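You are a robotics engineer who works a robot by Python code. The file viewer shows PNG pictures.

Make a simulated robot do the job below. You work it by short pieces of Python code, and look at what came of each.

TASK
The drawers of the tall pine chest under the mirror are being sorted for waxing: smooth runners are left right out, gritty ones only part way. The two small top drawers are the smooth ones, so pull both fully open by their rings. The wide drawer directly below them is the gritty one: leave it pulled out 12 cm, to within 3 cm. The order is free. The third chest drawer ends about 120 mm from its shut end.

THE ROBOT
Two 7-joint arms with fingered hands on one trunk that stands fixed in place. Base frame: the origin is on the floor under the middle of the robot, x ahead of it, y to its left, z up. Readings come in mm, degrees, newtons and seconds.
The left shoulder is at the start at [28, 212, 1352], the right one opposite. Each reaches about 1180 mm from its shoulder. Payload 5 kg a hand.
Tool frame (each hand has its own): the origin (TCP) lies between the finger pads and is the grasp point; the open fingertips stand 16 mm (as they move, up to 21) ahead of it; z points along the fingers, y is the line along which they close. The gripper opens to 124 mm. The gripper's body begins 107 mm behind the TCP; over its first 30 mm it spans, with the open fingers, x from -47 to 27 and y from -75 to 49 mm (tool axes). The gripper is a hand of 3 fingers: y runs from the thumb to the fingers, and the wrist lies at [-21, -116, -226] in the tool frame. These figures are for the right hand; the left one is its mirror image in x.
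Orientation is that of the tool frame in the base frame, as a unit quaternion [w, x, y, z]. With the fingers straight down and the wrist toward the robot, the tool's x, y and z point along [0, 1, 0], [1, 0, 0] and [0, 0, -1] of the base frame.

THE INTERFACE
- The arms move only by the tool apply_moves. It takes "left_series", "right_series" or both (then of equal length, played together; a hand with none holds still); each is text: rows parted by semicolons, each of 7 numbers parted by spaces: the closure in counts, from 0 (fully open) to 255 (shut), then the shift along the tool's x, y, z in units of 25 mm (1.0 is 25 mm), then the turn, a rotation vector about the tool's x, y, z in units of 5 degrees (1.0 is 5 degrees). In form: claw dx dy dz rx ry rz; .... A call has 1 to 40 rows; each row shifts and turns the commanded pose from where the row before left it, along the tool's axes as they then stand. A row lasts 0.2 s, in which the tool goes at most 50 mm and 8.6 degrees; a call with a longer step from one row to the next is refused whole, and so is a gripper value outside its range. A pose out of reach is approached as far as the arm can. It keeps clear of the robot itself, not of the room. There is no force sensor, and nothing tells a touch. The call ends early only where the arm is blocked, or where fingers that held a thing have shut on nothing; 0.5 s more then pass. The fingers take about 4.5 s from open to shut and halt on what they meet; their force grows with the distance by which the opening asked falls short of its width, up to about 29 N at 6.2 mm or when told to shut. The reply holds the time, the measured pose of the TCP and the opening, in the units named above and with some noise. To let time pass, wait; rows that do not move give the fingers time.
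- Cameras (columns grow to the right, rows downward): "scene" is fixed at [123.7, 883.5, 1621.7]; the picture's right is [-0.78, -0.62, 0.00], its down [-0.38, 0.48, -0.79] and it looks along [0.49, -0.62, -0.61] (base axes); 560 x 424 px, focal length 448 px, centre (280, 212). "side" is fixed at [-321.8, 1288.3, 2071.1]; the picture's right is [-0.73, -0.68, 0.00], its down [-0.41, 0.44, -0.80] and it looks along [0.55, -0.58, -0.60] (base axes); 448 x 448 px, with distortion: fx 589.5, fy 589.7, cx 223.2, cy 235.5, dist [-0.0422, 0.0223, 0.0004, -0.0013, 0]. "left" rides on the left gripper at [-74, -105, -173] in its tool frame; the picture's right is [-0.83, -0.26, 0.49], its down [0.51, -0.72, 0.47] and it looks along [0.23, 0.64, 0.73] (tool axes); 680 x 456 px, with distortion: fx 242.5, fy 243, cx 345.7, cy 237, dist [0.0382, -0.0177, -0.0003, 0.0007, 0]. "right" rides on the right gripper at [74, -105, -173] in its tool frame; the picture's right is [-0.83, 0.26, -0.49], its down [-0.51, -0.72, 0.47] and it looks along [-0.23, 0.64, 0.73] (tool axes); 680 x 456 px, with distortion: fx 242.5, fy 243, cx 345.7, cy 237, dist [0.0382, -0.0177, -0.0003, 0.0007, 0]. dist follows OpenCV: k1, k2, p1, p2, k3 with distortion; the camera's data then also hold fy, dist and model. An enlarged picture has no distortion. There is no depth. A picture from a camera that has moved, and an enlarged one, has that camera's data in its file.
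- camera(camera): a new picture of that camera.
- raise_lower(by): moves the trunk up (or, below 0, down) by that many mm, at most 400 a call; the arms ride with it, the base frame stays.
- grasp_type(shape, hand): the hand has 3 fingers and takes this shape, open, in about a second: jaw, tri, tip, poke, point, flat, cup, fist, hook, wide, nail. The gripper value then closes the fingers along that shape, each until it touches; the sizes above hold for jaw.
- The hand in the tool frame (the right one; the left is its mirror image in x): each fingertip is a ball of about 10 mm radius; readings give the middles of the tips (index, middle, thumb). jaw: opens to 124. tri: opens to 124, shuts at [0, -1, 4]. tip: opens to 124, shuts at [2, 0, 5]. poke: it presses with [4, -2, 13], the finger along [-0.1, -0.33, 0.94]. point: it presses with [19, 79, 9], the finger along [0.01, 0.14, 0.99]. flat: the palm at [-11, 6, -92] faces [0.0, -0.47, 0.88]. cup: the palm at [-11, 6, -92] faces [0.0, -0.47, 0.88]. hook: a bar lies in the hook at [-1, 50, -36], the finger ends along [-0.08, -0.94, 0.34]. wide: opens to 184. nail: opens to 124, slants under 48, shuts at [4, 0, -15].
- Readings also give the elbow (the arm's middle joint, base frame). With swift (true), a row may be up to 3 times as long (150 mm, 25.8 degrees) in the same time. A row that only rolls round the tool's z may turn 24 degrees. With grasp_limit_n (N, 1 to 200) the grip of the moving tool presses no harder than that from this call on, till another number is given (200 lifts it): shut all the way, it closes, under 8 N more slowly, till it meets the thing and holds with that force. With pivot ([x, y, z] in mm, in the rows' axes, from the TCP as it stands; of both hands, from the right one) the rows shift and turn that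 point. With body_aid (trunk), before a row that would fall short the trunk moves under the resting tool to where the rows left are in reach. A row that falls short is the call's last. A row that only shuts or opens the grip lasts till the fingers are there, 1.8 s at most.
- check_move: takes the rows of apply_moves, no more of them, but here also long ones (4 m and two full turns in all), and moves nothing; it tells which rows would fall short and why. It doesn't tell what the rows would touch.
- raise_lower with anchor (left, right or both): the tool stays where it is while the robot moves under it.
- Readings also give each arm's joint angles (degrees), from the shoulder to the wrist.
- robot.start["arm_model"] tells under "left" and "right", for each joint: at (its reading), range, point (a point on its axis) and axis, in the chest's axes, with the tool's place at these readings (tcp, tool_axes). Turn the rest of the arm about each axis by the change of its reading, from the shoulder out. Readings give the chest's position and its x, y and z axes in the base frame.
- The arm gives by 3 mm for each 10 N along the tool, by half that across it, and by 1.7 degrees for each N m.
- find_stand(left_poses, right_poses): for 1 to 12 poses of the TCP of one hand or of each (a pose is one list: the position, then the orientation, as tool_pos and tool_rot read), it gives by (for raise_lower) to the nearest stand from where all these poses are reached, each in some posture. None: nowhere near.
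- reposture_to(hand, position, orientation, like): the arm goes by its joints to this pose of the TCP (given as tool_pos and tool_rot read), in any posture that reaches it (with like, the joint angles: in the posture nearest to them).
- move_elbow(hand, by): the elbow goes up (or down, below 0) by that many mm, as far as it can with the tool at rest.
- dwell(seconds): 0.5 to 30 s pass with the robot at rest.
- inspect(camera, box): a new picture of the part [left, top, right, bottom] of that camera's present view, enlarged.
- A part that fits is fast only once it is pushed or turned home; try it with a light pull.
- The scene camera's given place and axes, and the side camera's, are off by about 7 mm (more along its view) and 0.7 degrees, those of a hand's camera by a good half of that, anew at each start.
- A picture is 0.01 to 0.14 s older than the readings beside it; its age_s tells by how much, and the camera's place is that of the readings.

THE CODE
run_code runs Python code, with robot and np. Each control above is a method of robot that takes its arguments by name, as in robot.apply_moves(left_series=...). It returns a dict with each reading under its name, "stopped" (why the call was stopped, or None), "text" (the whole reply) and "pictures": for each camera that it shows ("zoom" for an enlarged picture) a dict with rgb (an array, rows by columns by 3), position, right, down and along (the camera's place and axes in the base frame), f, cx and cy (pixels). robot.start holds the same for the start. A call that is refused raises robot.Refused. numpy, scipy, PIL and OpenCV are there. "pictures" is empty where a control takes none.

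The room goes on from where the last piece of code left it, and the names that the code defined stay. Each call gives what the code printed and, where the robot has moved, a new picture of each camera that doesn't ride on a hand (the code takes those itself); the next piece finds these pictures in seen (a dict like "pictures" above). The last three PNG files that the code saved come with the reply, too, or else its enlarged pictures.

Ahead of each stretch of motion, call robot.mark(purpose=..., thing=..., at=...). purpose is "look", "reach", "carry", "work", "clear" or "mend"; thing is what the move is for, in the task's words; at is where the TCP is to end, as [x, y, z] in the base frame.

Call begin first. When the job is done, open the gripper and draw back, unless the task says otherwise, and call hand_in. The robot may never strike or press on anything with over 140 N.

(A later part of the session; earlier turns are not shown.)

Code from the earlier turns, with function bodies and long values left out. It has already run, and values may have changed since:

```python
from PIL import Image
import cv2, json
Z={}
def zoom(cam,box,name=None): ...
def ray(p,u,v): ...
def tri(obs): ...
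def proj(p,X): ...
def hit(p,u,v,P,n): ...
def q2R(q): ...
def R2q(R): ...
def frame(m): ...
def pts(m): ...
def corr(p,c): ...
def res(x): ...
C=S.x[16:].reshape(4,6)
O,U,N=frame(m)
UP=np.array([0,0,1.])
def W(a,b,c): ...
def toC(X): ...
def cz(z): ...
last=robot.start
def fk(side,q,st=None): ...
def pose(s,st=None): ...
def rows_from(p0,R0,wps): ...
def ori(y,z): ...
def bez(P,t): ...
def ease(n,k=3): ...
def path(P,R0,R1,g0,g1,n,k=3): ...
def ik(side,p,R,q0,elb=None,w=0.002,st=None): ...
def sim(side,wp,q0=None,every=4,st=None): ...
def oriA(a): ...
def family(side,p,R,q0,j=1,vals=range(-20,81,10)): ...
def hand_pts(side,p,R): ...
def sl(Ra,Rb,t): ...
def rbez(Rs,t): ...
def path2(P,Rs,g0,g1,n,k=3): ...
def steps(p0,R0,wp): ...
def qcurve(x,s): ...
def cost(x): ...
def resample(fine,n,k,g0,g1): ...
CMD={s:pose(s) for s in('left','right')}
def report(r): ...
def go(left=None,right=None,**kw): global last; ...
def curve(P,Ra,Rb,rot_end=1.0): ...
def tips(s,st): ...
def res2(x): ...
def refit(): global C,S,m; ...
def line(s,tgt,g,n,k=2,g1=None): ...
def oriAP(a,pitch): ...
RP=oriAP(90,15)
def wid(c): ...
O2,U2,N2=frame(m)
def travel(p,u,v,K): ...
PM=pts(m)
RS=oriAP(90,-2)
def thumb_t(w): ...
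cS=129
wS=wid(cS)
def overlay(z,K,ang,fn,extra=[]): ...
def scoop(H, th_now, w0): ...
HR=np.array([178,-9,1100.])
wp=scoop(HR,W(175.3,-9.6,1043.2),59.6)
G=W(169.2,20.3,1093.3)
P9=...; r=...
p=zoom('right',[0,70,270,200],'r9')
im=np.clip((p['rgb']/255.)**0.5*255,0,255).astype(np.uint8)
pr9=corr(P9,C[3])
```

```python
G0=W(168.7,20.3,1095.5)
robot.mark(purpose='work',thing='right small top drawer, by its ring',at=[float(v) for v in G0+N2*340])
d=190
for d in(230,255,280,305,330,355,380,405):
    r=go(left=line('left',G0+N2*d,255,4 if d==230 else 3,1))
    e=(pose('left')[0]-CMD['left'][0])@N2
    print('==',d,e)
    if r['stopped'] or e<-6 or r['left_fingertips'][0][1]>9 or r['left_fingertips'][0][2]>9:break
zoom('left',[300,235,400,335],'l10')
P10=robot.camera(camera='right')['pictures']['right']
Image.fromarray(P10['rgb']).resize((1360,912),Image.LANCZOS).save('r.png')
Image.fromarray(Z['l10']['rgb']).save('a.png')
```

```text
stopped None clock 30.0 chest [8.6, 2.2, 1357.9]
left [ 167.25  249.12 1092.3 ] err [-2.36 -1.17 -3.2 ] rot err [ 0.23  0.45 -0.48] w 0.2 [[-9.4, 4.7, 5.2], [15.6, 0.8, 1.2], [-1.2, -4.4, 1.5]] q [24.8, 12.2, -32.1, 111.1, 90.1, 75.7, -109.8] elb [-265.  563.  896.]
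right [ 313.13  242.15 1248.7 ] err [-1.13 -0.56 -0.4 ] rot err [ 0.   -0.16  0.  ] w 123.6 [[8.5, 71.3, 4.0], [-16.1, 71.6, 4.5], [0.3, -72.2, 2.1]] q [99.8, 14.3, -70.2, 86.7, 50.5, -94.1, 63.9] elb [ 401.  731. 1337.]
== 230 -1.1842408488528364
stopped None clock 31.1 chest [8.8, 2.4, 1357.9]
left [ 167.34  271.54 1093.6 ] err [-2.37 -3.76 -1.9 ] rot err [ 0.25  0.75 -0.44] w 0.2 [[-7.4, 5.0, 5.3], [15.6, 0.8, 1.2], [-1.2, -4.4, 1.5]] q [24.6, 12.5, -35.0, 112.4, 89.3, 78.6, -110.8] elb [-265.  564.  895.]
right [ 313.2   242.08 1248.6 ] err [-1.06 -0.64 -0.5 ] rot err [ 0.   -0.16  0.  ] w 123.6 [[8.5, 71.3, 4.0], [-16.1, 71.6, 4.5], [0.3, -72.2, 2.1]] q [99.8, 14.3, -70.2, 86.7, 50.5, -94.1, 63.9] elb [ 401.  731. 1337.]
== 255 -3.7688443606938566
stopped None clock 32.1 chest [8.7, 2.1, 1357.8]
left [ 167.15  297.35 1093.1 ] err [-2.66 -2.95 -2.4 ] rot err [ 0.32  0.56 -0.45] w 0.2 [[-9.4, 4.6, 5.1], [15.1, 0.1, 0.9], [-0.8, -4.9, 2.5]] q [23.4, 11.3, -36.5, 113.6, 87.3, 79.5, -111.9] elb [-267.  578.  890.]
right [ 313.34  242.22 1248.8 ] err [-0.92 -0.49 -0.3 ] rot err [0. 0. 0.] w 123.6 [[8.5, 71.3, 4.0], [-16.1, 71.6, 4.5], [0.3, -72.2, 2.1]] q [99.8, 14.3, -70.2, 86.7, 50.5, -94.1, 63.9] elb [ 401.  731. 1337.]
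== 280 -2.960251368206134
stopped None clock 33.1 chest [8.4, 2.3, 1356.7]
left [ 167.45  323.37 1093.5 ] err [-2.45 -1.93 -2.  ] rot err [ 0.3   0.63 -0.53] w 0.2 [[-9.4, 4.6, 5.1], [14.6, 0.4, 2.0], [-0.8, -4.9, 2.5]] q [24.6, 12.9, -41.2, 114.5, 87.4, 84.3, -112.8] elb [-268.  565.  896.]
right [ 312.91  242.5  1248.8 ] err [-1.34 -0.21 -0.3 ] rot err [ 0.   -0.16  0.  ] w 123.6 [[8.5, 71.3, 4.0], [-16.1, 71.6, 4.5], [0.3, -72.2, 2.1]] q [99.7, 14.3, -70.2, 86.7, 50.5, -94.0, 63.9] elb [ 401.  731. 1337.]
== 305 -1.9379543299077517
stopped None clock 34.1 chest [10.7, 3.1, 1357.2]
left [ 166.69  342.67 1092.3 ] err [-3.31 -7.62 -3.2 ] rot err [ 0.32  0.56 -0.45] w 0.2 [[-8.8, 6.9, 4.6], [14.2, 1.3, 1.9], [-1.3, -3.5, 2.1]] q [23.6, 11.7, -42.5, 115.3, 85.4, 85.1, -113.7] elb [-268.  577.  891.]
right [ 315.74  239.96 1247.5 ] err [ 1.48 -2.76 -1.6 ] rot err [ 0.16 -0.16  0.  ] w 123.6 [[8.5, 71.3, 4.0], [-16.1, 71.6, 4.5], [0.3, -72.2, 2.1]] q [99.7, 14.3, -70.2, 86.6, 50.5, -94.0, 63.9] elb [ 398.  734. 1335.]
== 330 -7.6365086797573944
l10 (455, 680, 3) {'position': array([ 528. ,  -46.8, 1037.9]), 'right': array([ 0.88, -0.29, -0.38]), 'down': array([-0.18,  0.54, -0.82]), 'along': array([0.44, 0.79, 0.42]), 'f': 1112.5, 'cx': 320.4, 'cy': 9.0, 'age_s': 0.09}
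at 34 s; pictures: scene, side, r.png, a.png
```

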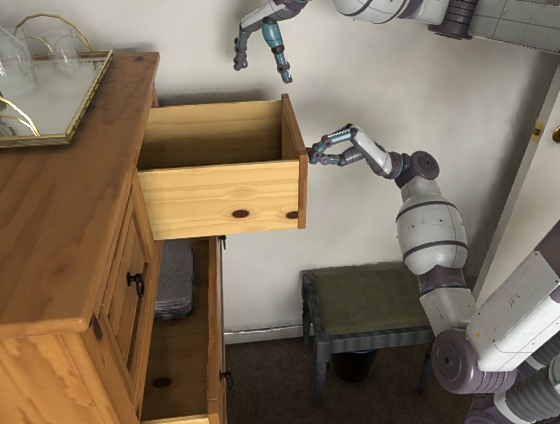

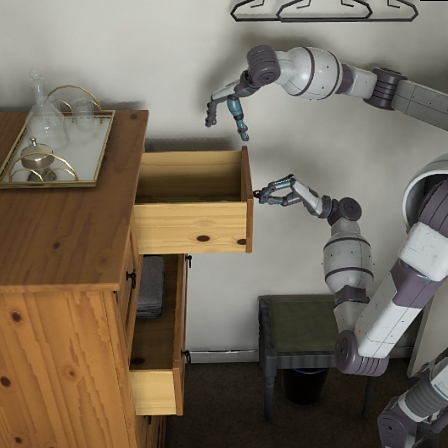

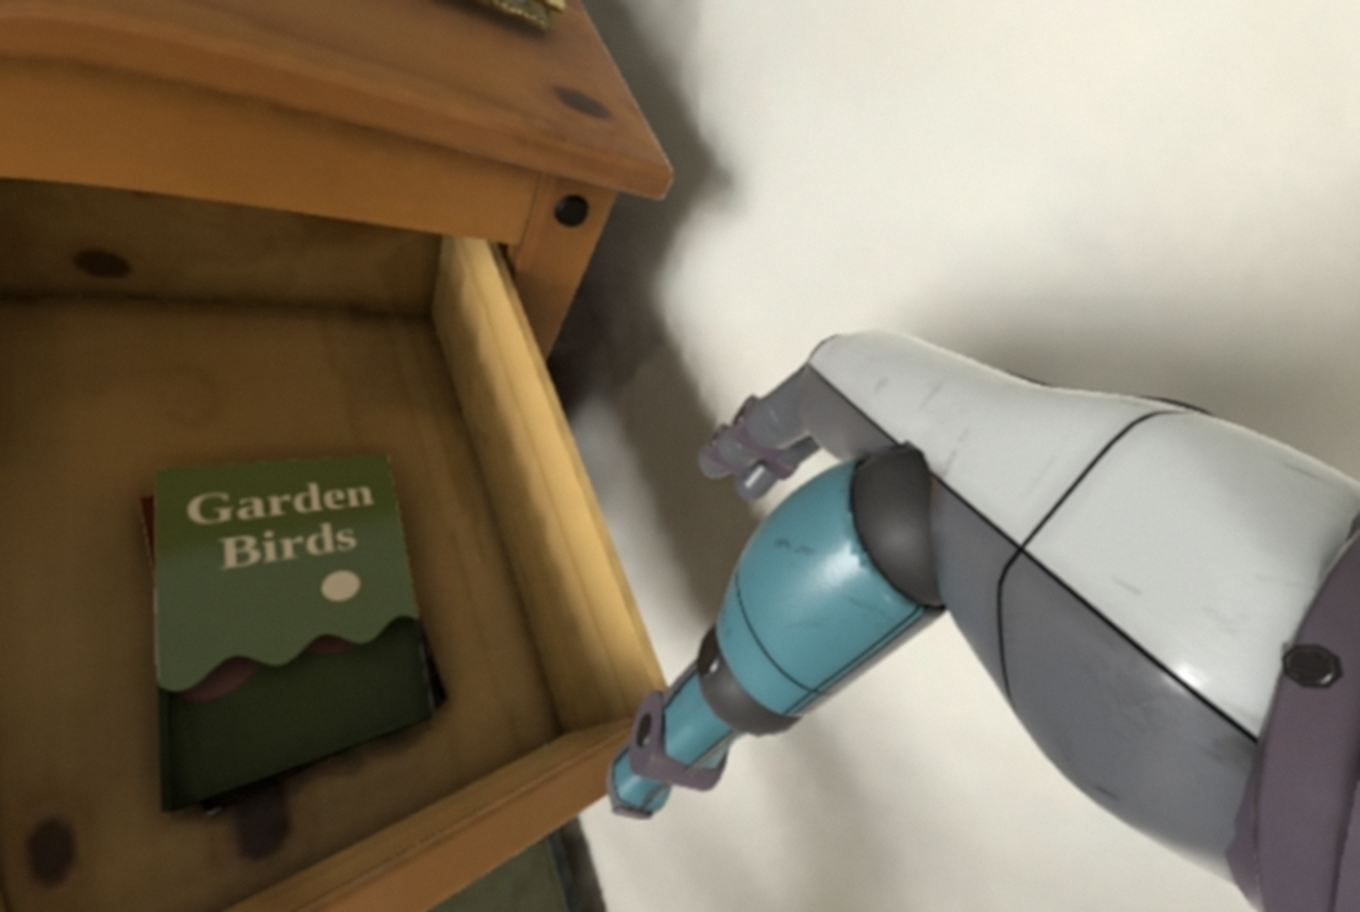

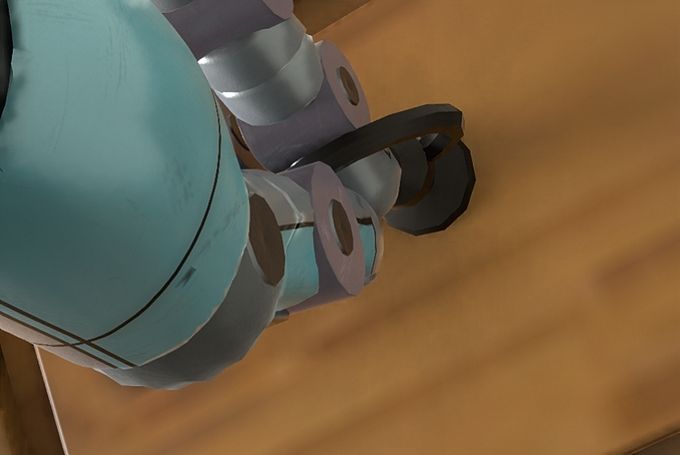

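```python
zoom('side',[225,170,300,245],'d10')
r=go(left=line('left',G0+N2*336,255,2,1))
zoom('side',[225,170,300,245],'d11')
a=Z['d10']['rgb'].astype(np.float32).mean(2)[220:440,20:200];b=Z['d11']['rgb'].astype(np.float32).mean(2)[220:440,20:200]
print('shift px',cv2.phaseCorrelate(a.copy(),b.copy(),cv2.createHanningWindow((180,220),cv2.CV_32F)))
Image.fromarray(np.hstack([Z['d10']['rgb'],Z['d11']['rgb']])).save('a.png')
```

```text
d10 (448, 448, 3) {'position': array([-321.8, 1288.3, 2071.1]), 'right': array([-0.73, -0.68,  0.  ]), 'down': array([-0.41,  0.44, -0.8 ]), 'along': array([ 0.55, -0.58, -0.6 ]), 'f': 3512.3, 'cx': -10.7, 'cy': 390.9, 'age_s': 0.083}
stopped None clock 34.9 chest [10.1, 2.3, 1356.3]
left [ 167.75  343.17 1091.8 ] err [ -2.28 -13.13  -3.7 ] rot err [ 0.54  0.72 -0.38] w 0.2 [[-9.7, 7.9, 6.1], [14.7, 1.8, 0.8], [-1.6, -4.4, 1.5]] q [23.5, 11.5, -42.6, 115.4, 85.3, 85.0, -114.0] elb [-270.  580.  892.]
right [ 312.91  239.53 1246.7 ] err [-1.35 -3.18 -2.4 ] rot err [ 0.16 -0.16  0.  ] w 123.6 [[8.5, 71.3, 4.0], [-16.1, 71.6, 4.5], [0.3, -72.2, 2.1]] q [99.7, 14.3, -70.2, 86.6, 50.5, -94.0, 63.9] elb [ 398.  734. 1335.]
d11 (448, 448, 3) {'position': array([-321.8, 1288.3, 2071.1]), 'right': array([-0.73, -0.68,  0.  ]), 'down': array([-0.41,  0.44, -0.8 ]), 'along': array([ 0.55, -0.58, -0.6 ]), 'f': 3512.3, 'cx': -10.7, 'cy': 390.9, 'age_s': 0.081}
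shift px ((0.01719942419184406, 0.5561056590471622), 0.9156149535944432)
at 35 s; pictures: scene, side, a.png
```

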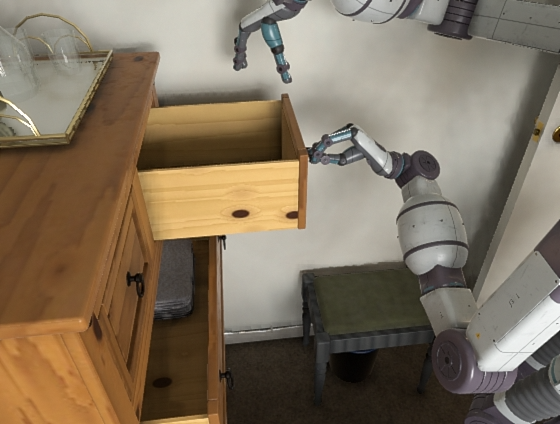

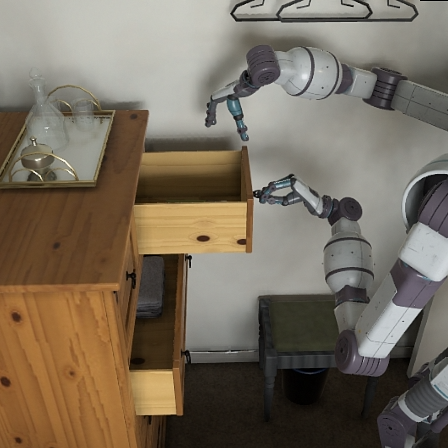

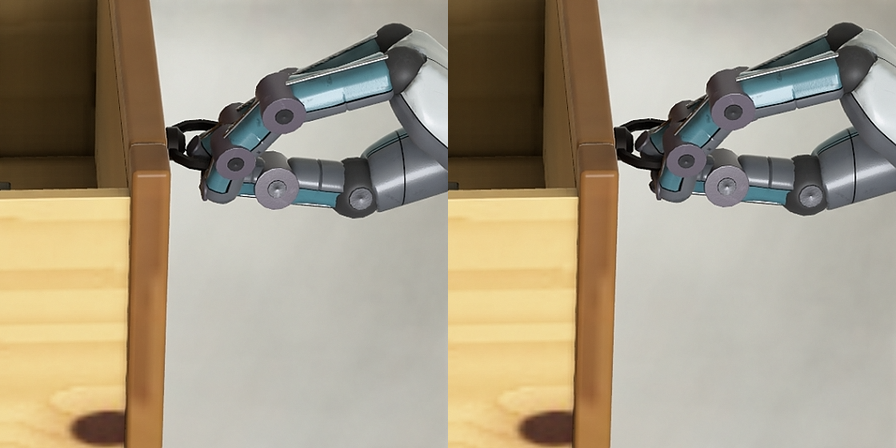

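```python
KL=toC(PM['TL']);print(KL)
pr_=G0+N2*327.5-UP*1.5
thS=W(KL[0]-4.5,-9.3,KL[2]-56)
T=thS-RS@thumb_t(wS);print(toC(T))
fine=curve([pr_,pr_+N*90,W(-170,470,1085),T+N*220,T],RP,RS)
wp,L=resample(fine,20,4,cS,cS);print(L,steps(pr_,RP,wp))
def boxdist(P,lo,hi): return np.linalg.norm(np.maximum(0,np.maximum(np.array(lo)-P,P-np.array(hi))),axis=1).min()
for g,p,R in wp:print(np.round(toC(p)),round(boxdist(hand_pts('left',p,R),[28,-20,990],[332,308,1187])),round(boxdist(hand_pts('left',p,R),[-332,-20,735],[332,108,930])))
G=W(KL[0]-10,20,KL[2]-5)
tail=path([T,G],RS,RP,cS,255,4,1)+path([G,G+N*440],RP,RP,255,255,11,1)
print(robot.check_move(left_series=rows_from(*CMD['left'],wp+tail))['text'])
```

```text
[-180.99   -1.84 1099.87]
[-185.49   -4.51 1083.48]
13.987924162983708 (np.float64(39.5), np.float64(1.3))
[ 168.  358. 1094.] 15 271
[ 158.  374. 1094.] 32 286
[ 134.  391. 1093.] 50 300
[  96.  402. 1092.] 63 309
[  57.  405. 1091.] 68 309
[  18.  400. 1090.] 64 303
[ -20.  388. 1089.] 67 290
[ -55.  370. 1088.] 83 271
[ -86.  346. 1087.] 106 246
[-113.  317. 1086.] 117 217
[-135.  284. 1085.] 132 185
[-151.  248. 1085.] 148 151
[-164.  211. 1084.] 143 119
[-173.  173. 1084.] 133 90
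[-179.  133. 1084.] 133 73
[-183.   94. 1084.] 137 72
[-185.   55. 1084.] 139 72
[-185.   25. 1083.] 140 72
[-185.    5. 1083.] 140 72
[-185.   -5. 1083.] 141 71
left hand would fall short: row 32, 33, 34, 35 (row 32: joint 4 at its end (1 is at the shoulder); short by 26.0 mm and 0.0 degrees; no clear posture reaches the last pose from here; it does with the tool turned by [9.0, -6.0, 10.0] degrees about the base axes; with body_aid the robot looks for a place from which the rows are in reach)
left fingertips at the last pose, as now bent (base frame): [[288.0, 312.0, 1100.0], [265.0, 325.0, 1094.0], [277.0, 313.0, 1089.0]]
at 35 s; pictures: scene, side
```

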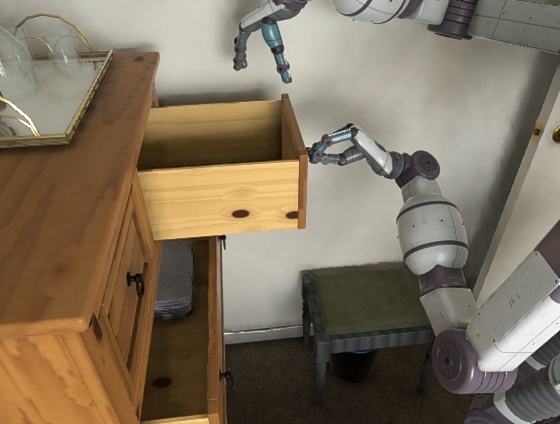

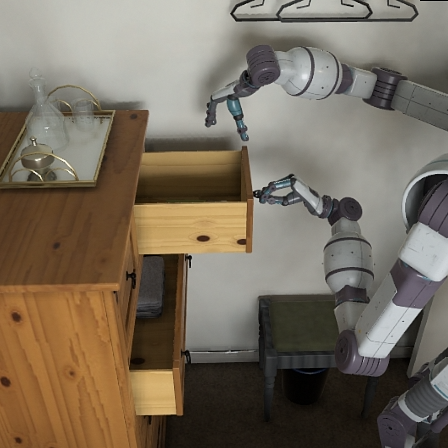

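```python
def pull_path(Gs,H,dist,n,k,p1,g=255):
    out=[]
    for e in ease(n,k):
        R=oriAP(90,15+(p1-15)*e)
        out.append((g,H+N2*dist*e+R@RP.T@(Gs-H),R))
    return out
HL=W(KL[0],-9,KL[2])
pp=pull_path(G,HL,335,9,1,5)
tail=path([T,G],RS,RP,cS,255,4,1)+pp+path([pp[-1][1],pp[-1][1]+N*90],pp[-1][2],pp[-1][2],0,0,4,1)
c=robot.check_move(left_series=rows_from(*CMD['left'],wp+tail))['text'];print(c)
if 'every row' in c:
    robot.mark(purpose='clear',thing='ring of the right small top drawer',at=[float(v) for v in pr_])
    r=go(left=[(255,pr_,RP),(170,pr_,RP)])
    if r['stopped'] is None and r['left_gripper_width']>30:
        robot.mark(purpose='reach',thing='ring of the left small top drawer',at=[float(v) for v in T])
        r=go(left=wp);TT=tips('left',last);print([toC(x) for x in TT])
        zoom('left',[295,225,415,365],'l12')
        zoom('scene',[95,245,185,325],'s12')
        zoom('side',[225,170,300,245],'d12')
        overlay('s12',PM['TL'],0,'a.png',TT);overlay('l12',PM['TL'],0,'b.png',TT)
        Image.fromarray(np.hstack([Z['d11']['rgb'],Z['d12']['rgb']])).save('c.png')
```

```text
every row is in reach
left fingertips at the last pose, as now bent (base frame): [[299.0, 322.0, 1097.0], [277.0, 336.0, 1090.0], [289.0, 324.0, 1085.0]]
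stopped None clock 37.0 chest [7.4, -0.1, 1357.4]
left [ 169.52  348.47 1093.9 ] err [-0.47  0.67 -0.1 ] rot err [-0.1   0.01  0.07] w 43.1 [[-9.7, 31.3, 5.0], [15.7, 31.1, 4.7], [-0.7, -30.4, 3.2]] q [23.4, 11.7, -42.8, 115.4, 85.2, 84.5, -113.9] elb [-269.  579.  890.]
right [ 313.83  244.7  1249.1 ] err [-0.42  1.98  0.  ] rot err [0. 0. 0.] w 123.6 [[8.5, 71.3, 4.0], [-16.1, 71.6, 4.5], [0.3, -72.2, 2.1]] q [99.7, 14.3, -70.2, 86.7, 50.5, -94.0, 63.9] elb [ 398.  734. 1335.]
stopped None clock 41.5 chest [7.9, -0.3, 1357.8]
left [-185.79   -1.77 1082.5 ] err [-0.3   2.75 -0.98] rot err [-0.09  0.15 -0.18] w 59.2 [[-8.8, 39.2, 4.4], [16.6, 41.2, 5.7], [0.0, -40.4, 3.1]] q [7.7, 60.7, -20.9, 102.1, 100.1, 83.6, -62.3] elb [-579.  411. 1105.]
right [ 314.05  243.78 1250.  ] err [-0.21  1.06  0.9 ] rot err [0. 0. 0.] w 123.6 [[8.5, 71.3, 4.0], [-16.1, 71.6, 4.5], [0.3, -72.2, 2.1]] q [99.6, 14.3, -70.2, 86.6, 50.4, -93.9, 63.9] elb [ 401.  733. 1335.]
[array([-177.12,   -4.75, 1121.86]), array([-202.53,   -5.91, 1123.83]), array([-185.67,   -6.34, 1042.24])]
l12 (455, 680, 3) {'position': array([538.7, 464.9, 972.2]), 'right': array([ 0.94, -0.23, -0.24]), 'down': array([-0.01,  0.71, -0.7 ]), 'along': array([0.33, 0.67, 0.67]), 'f': 797.0, 'cx': 309.7, 'cy': 39.3, 'age_s': 0.074}
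s12 (424, 560, 3) {'position': array([ 123.7,  883.5, 1621.7]), 'right': array([-0.78, -0.62,  0.  ]), 'down': array([-0.38,  0.48, -0.79]), 'along': array([ 0.49, -0.62, -0.61]), 'f': 2376.4, 'cx': 1022.0, 'cy': -174.9, 'age_s': 0.065}
d12 (448, 448, 3) {'position': array([-321.8, 1288.3, 2071.1]), 'right': array([-0.73, -0.68,  0.  ]), 'down': array([-0.41,  0.44, -0.8 ]), 'along': array([ 0.55, -0.58, -0.6 ]), 'f': 3512.3, 'cx': -10.7, 'cy': 390.9, 'age_s': 0.068}
at 42 s; pictures: scene, side, a.png, b.png, c.png
```

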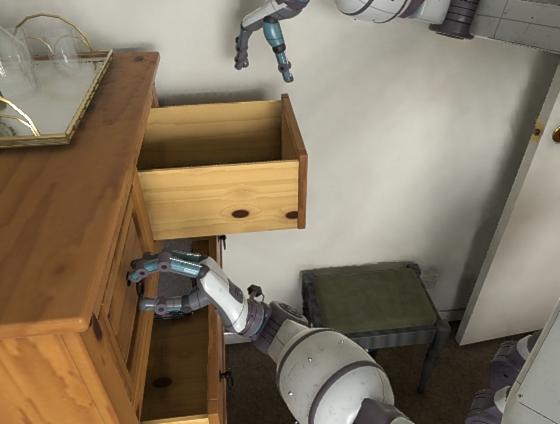

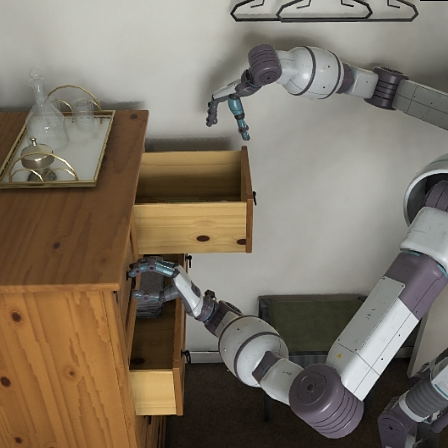

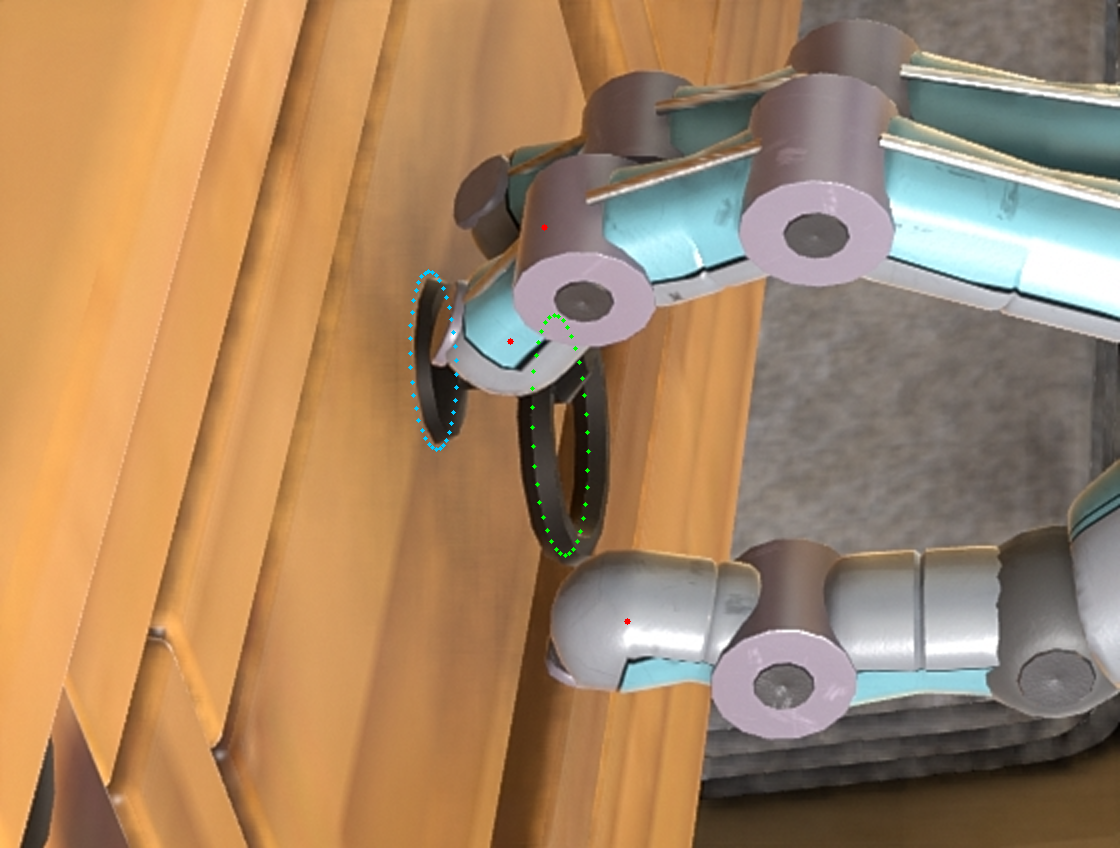

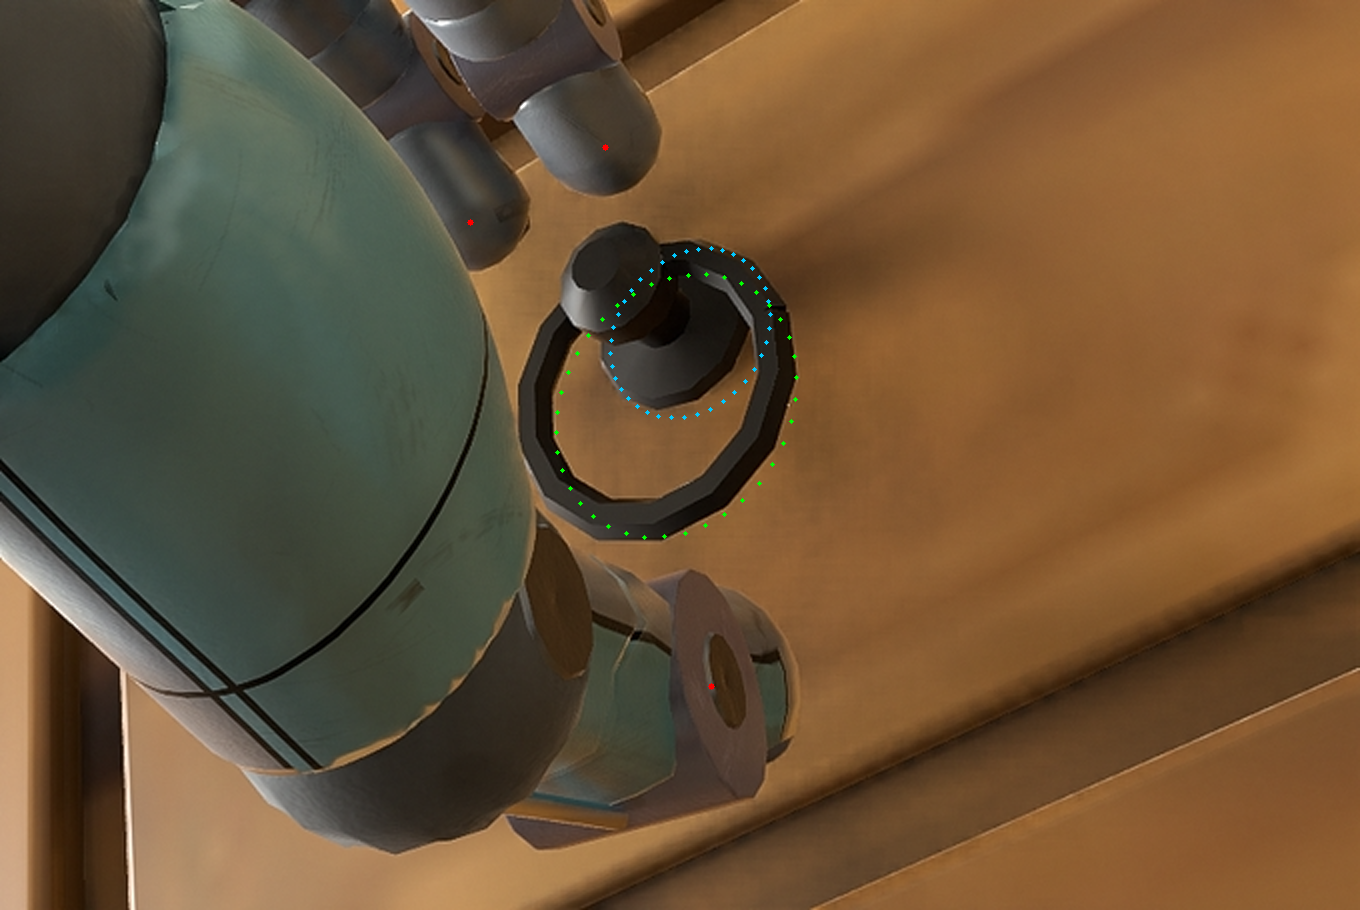

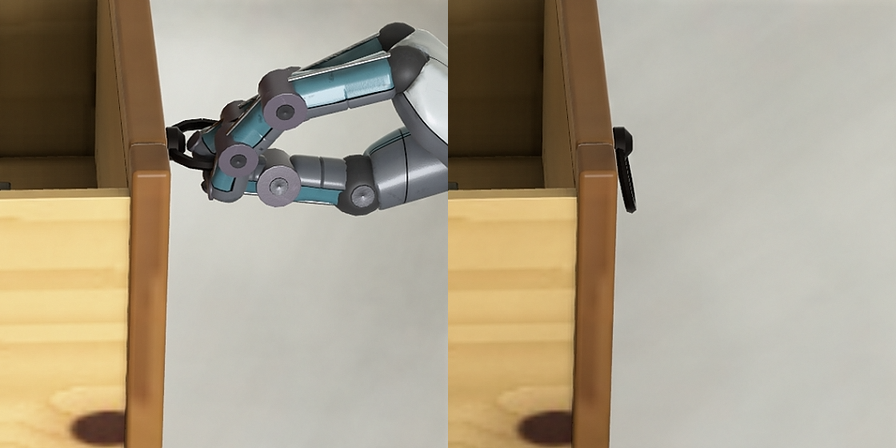

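```python
HLc=np.array([-181.3,-9.3,1100.])
wp=scoop(HLc,W(-185.7,-7.1,1042.4),59.4)
wp=[(g,p+N*2.5*max(0,(i-3)/6),R) for i,(g,p,R) in enumerate(wp)]
print([toC(p) for g,p,R in wp])
robot.mark(purpose='reach',thing='ring of the left small top drawer',at=[float(v) for v in wp[-1][1]])
r=go(left=wp);print([toC(x) for x in tips('left',last)])
zoom('left',[300,235,400,335],'l13')
zoom('scene',[100,245,190,315],'s13')
```

```text
[array([-185.49,  -10.51, 1086.08]), array([-185.49,  -10.91, 1090.08]), array([-185.49,  -10.51, 1093.58]), array([-185.49,   -8.81, 1096.65]), array([-185.09,   -4.62, 1098.9 ]), array([-186.09,    0.74, 1101.59]), array([-187.59,    6.39, 1103.18]), array([-189.09,   11.33, 1104.19]), array([-190.09,   15.05, 1103.71]), array([-190.59,   16.9 , 1102.82])]
stopped None clock 44.0 chest [9.2, 0.9, 1356.0]
left [-190.79   17.4  1102.2 ] err [-0.21  0.5  -0.62] rot err [-0.2   0.26 -0.19] w 35.4 [[-8.2, 25.8, 4.3], [15.7, 27.9, 5.3], [-0.1, -28.0, 3.1]] q [-1.0, 69.1, -12.8, 117.0, 123.4, 82.5, -71.8] elb [-615.  401. 1169.]
right [ 313.9   243.35 1249.5 ] err [-0.35  0.64  0.4 ] rot err [0. 0. 0.] w 123.6 [[8.5, 71.3, 4.0], [-16.1, 71.6, 4.5], [0.3, -72.2, 2.1]] q [99.8, 14.2, -70.1, 86.7, 50.5, -94.1, 63.9] elb [ 397.  735. 1337.]
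[array([-182.7 ,    6.61, 1126.06]), array([-206.61,    5.23, 1127.79]), array([-190.61,   21.55, 1074.34])]
l13 (455, 680, 3) {'position': array([ 503.5,  436.4, 1045.3]), 'right': array([ 0.88, -0.29, -0.38]), 'down': array([-0.17,  0.55, -0.82]), 'along': array([0.45, 0.78, 0.43]), 'f': 1112.5, 'cx': 320.4, 'cy': 9.0, 'age_s': 0.086}
s13 (424, 560, 3) {'position': array([ 123.7,  883.5, 1621.7]), 'right': array([-0.78, -0.62,  0.  ]), 'down': array([-0.38,  0.48, -0.79]), 'along': array([ 0.49, -0.62, -0.61]), 'f': 2715.9, 'cx': 1097.7, 'cy': -199.9, 'age_s': 0.076}
at 44 s; pictures: scene, side, 156_zoom.png, 157_zoom.png
```

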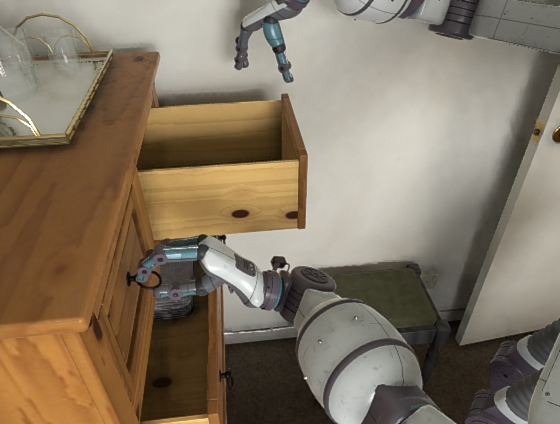

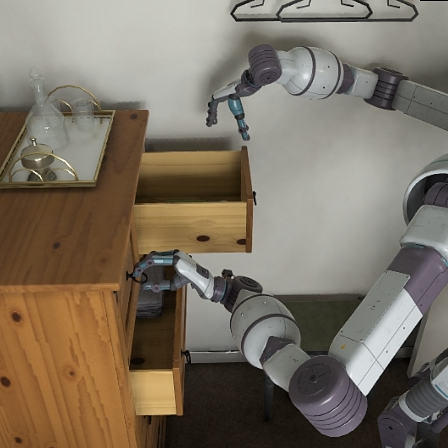

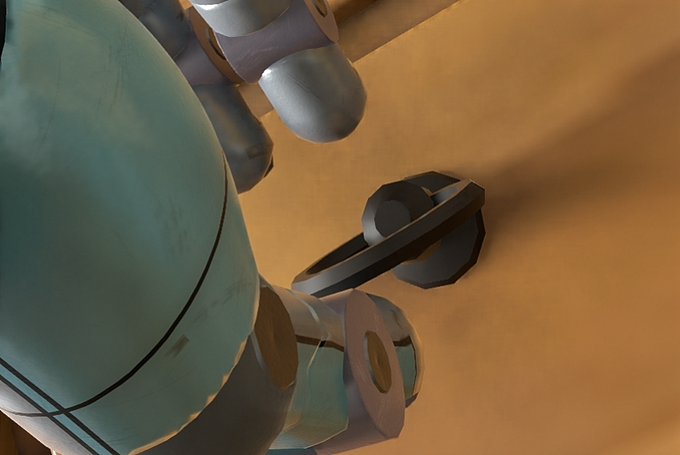

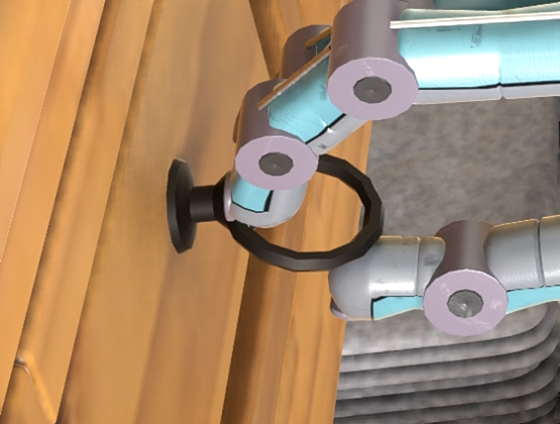

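```python
G=W(-191.6,18,1093.8)
HL=W(*HLc)
pp=pull_path(G+UP*1.5,HL,318,16,4,5)
g,pe,Re=pp[-1]
pp+=[(255,pe+N2*d,Re) for d in(5,10,14)]
cl=line('left',G,255,6,1)+[(255,G,RP)]
c=robot.check_move(left_series=rows_from(*CMD['left'],cl+pp+path([pp[-1][1],pp[-1][1]+N*80],Re,Re,0,0,4,1)))['text'];print(c)
if 'every row' in c:
    robot.mark(purpose='reach',thing='ring of the left small top drawer',at=[float(v) for v in G])
    r=go(left=cl)
    zoom('left',[300,235,400,335],'l14')
    if r['stopped'] is None and r['left_fingertips'][0][1]<9:
        robot.mark(purpose='work',thing='left small top drawer, by its ring',at=[float(v) for v in pp[-1][1]])
        r=go(left=pp)
        zoom('left',[300,235,400,335],'l15')
        zoom('side',[190,135,400,345],'d15')
```

```text
every row is in reach
left fingertips at the last pose, as now bent (base frame): [[308.0, 335.0, 1116.0], [291.0, 352.0, 1117.0], [298.0, 336.0, 1062.0]]
stopped None clock 45.8 chest [8.3, 0.5, 1357.3]
left [-194.61   17.97 1095.  ] err [-3.01 -0.03  1.2 ] rot err [-0.31  0.36 -0.25] w 3.3 [[-10.1, 5.8, 3.5], [15.4, 6.2, 5.2], [-0.7, -10.3, 1.7]] q [-1.3, 68.5, -13.1, 116.5, 122.4, 82.7, -71.3] elb [-615.  405. 1166.]
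right [ 313.55  243.85 1250.2 ] err [-0.71  1.13  1.1 ] rot err [0. 0. 0.] w 123.6 [[8.5, 71.3, 4.0], [-16.1, 71.6, 4.5], [0.3, -72.2, 2.1]] q [99.8, 14.2, -70.1, 86.7, 50.4, -94.1, 63.9] elb [ 397.  735. 1337.]
l14 (455, 680, 3) {'position': array([ 501.2,  439.8, 1036.5]), 'right': array([ 0.88, -0.29, -0.38]), 'down': array([-0.17,  0.55, -0.82]), 'along': array([0.45, 0.78, 0.43]), 'f': 1112.5, 'cx': 320.4, 'cy': 9.0, 'age_s': 0.088}
stopped None clock 50.4 chest [10.3, 2.9, 1356.8]
left [-190.68  341.26 1088.6 ] err [-0.4  -7.51 -2.03] rot err [ 0.51  0.33 -0.28] w 0.0 [[-11.5, 8.5, 5.4], [15.1, -5.1, 0.2], [-1.4, -2.4, 0.1]] q [-19.1, 50.3, -25.2, 139.5, 79.8, 97.0, -88.3] elb [-647.  556. 1066.]
right [ 314.11  241.58 1246.9 ] err [-0.14 -1.13 -2.2 ] rot err [ 0.16 -0.16  0.  ] w 123.6 [[8.5, 71.3, 4.0], [-16.1, 71.6, 4.5], [0.3, -72.2, 2.1]] q [99.8, 14.2, -70.1, 86.7, 50.4, -94.1, 63.9] elb [ 397.  735. 1337.]
l15 (455, 680, 3) {'position': array([ 281.8,  216.4, 1001.5]), 'right': array([ 0.92, -0.26, -0.3 ]), 'down': array([-0.08,  0.64, -0.77]), 'along': array([0.39, 0.73, 0.57]), 'f': 1112.5, 'cx': 320.4, 'cy': 9.0, 'age_s': 0.082}
d15 (448, 448, 3) {'position': array([-321.8, 1288.3, 2071.1]), 'right': array([-0.73, -0.68,  0.  ]), 'down': array([-0.41,  0.44, -0.8 ]), 'along': array([ 0.55, -0.58, -0.6 ]), 'f': 1250.5, 'cx': 70.5, 'cy': 214.3, 'age_s': 0.075}
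at 50 s; pictures: scene, side, 161_zoom.png, 163_zoom.png, 164_zoom.png
```

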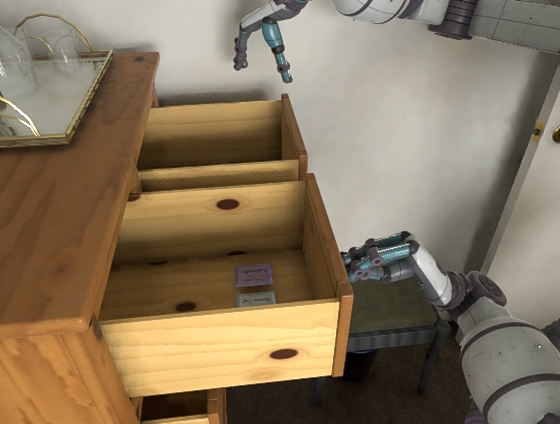

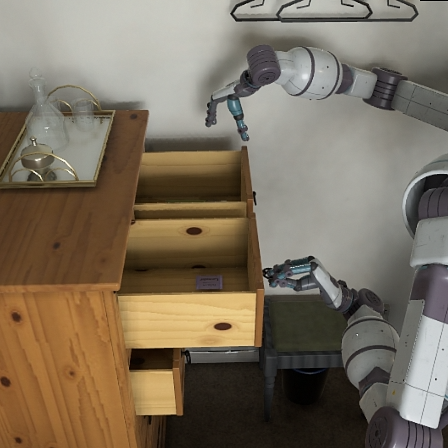

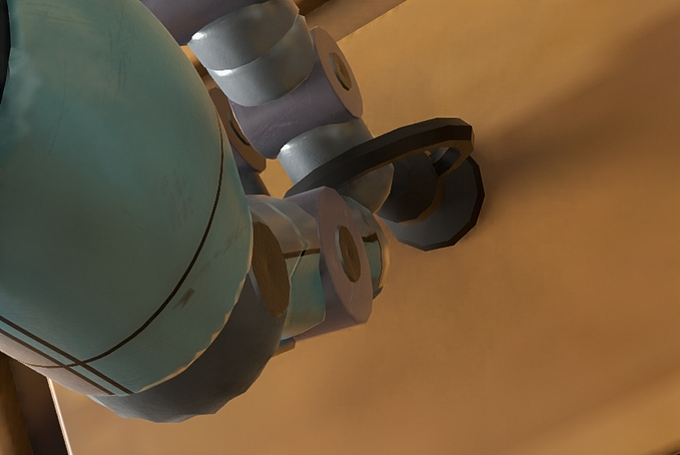

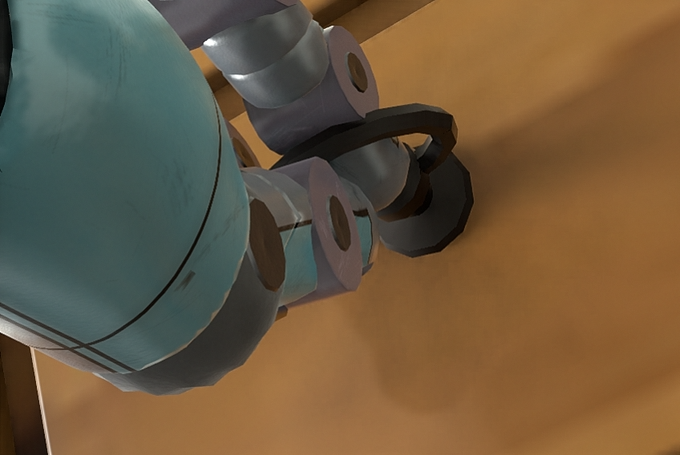

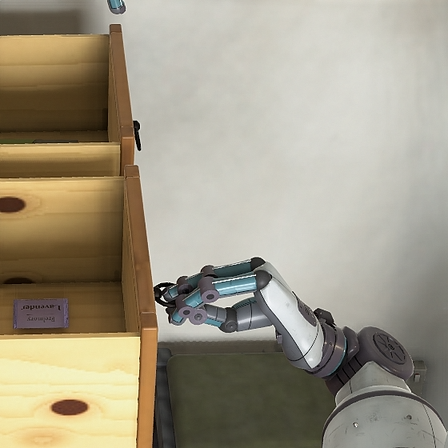

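```python
pl_,Rl=CMD['left'];pr_=pl_-N2*5
wl=path([pr_,pr_+N2*85],Rl,Rl,120,0,9,3)
wl=[(0,p,R) for g,p,R in wl]
wr=line('right',CMD['right'][0]+UP*55-U*20,0,9,3)
c=robot.check_move(left_series=rows_from(*CMD['left'],wl),right_series=rows_from(*CMD['right'],wr))['text'];print(c)
sim('right',wr,every=9)
if 'fall short' not in c:
    robot.mark(purpose='clear',thing='ring of the left small top drawer',at=[float(v) for v in wl[-1][1]])
    r=go(left=[(255,pr_,Rl),(170,pr_,Rl)])
    if r['stopped'] is None and r['left_gripper_width']>30:
        robot.mark(purpose='clear',thing='the two open top drawers',at=[float(v) for v in wl[-1][1]])
        r=go(left=wl,right=wr)
        zoom('side',[190,135,400,345],'d16')
        zoom('side',[115,335,205,425],'d17')
        P16=robot.camera(camera='left')['pictures']['left']
        Image.fromarray(P16['rgb']).resize((1360,912),Image.LANCZOS).save('l.png')
        Image.fromarray(np.hstack([Z['d15']['rgb'],Z['d16']['rgb'],Z['d17']['rgb']])).save('a.png')
```

```text
every row is in reach
left fingertips at the last pose, as now bent (base frame): [[309.0, 331.0, 1098.0], [286.0, 345.0, 1085.0], [298.0, 335.0, 1087.0]]
right fingertips at the last pose, as now bent (base frame): [[842.0, 132.0, 1300.0], [843.0, 107.0, 1299.0], [699.0, 123.0, 1302.0]]
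9 [104.  13. -68.  86.  53. -98.  64.] err 0.0 tcp [ 294.  243. 1304.] elb [ 391.  718. 1367.] wr [ 228.  340. 1530.]
stopped None clock 52.4 chest [8.7, -0.4, 1356.9]
left [-190.04  344.01 1090.1 ] err [ 0.26  0.25 -0.53] rot err [ 0.12 -0.17  0.08] w 41.1 [[-7.8, 30.9, 5.1], [15.4, 30.9, 4.8], [0.7, -32.3, 4.4]] q [-19.3, 50.5, -25.2, 139.5, 79.5, 96.8, -88.3] elb [-647.  556. 1065.]
right [ 313.27  242.57 1249.4 ] err [-0.99 -0.14  0.3 ] rot err [0. 0. 0.] w 123.6 [[8.5, 71.3, 4.0], [-16.1, 71.6, 4.5], [0.3, -72.2, 2.1]] q [99.8, 14.2, -70.1, 86.7, 50.4, -94.1, 63.9] elb [ 397.  735. 1337.]
stopped None clock 54.8 chest [8.9, -0.7, 1357.0]
left [-191.25  430.85 1089.6 ] err [-1.28  2.08 -1.03] rot err [ 0.3  -0.09  0.09] w 122.2 [[-7.3, 71.1, 3.9], [16.5, 71.6, 4.4], [0.2, -72.4, 2.5]] q [-22.2, 44.3, -33.7, 142.0, 66.7, 97.4, -92.4] elb [-651.  610. 1047.]
right [ 295.31  244.43 1303.4 ] err [ 1.05  1.71 -0.7 ] rot err [0. 0. 0.] w 123.6 [[8.5, 71.3, 4.0], [-16.1, 71.6, 4.5], [0.3, -72.2, 2.1]] q [103.1, 12.2, -67.8, 85.7, 52.5, -97.9, 63.5] elb [ 393.  719. 1363.]
d16 (448, 448, 3) {'position': array([-321.8, 1288.3, 2071.1]), 'right': array([-0.73, -0.68,  0.  ]), 'down': array([-0.41,  0.44, -0.8 ]), 'along': array([ 0.55, -0.58, -0.6 ]), 'f': 1250.5, 'cx': 70.5, 'cy': 214.3, 'age_s': 0.089}
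d17 (448, 448, 3) {'position': array([-321.8, 1288.3, 2071.1]), 'right': array([-0.73, -0.68,  0.  ]), 'down': array([-0.41,  0.44, -0.8 ]), 'along': array([ 0.55, -0.58, -0.6 ]), 'f': 2912.6, 'cx': 537.2, 'cy': -492.3, 'age_s': 0.089}
at 55 s; pictures: scene, side, l.png, a.png
```

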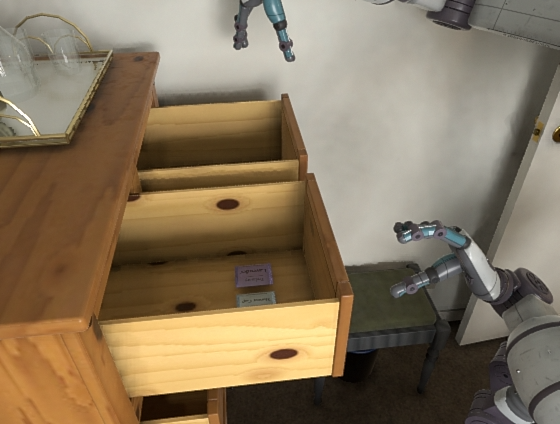

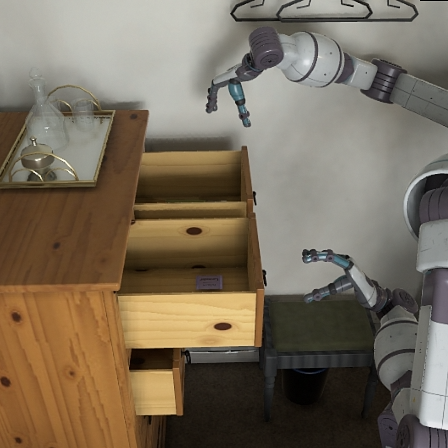

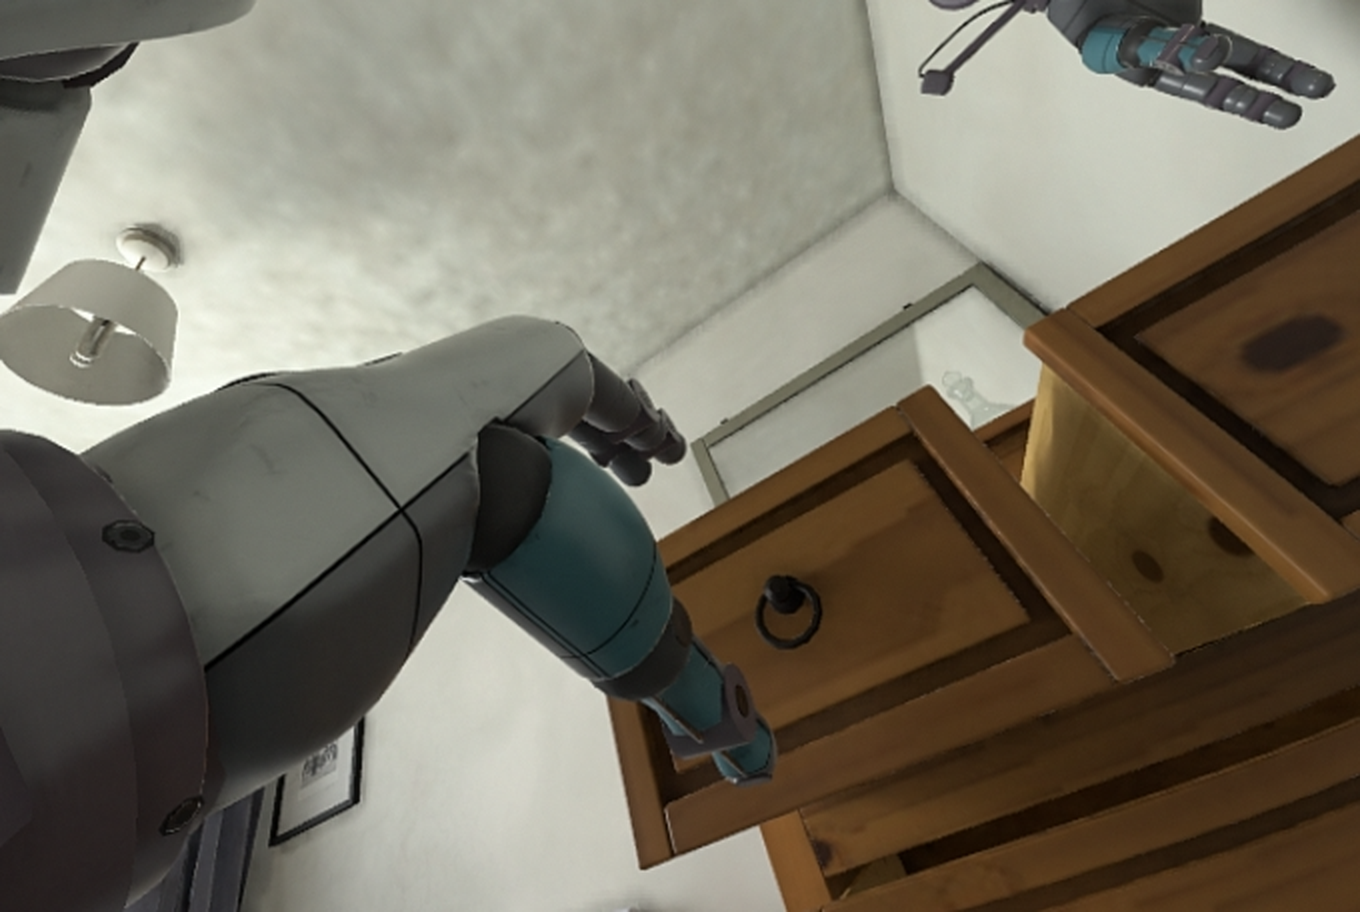

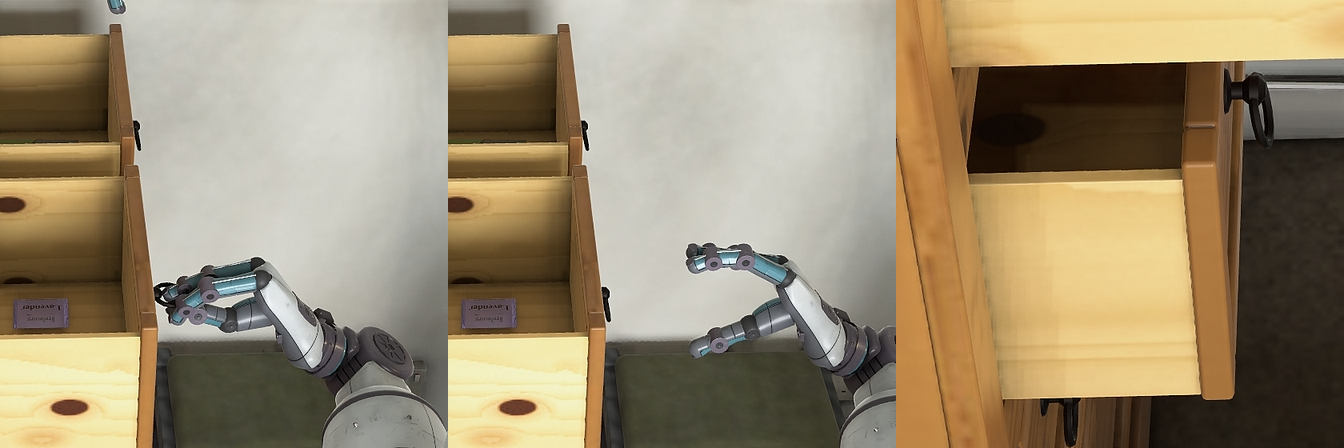

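```python
print('wide',travel(cz('d17'),1267-896,88,PM['WL']))
print('left',travel(cz('d16'),610-448,291,PM['TL']),travel(corr(P16,C[2]),778/2,585/2,PM['TL']))
print('right',travel(cz('d12'),632-448,139,PM['TR']),travel(cz('d16'),587-448,125,PM['TR']))
```

```text
wide (124.1, array([0.03, 1.31]))
left (326.0, array([0.05, 2.24])) (328.9, array([-0.67,  0.99]))
right (325.3, array([0.07, 3.7 ])) (324.2, array([0.02, 0.95]))
at 55 s; pictures: none, as the robot has not moved
```

Request:
hand_in()

```text
Handed in.
```

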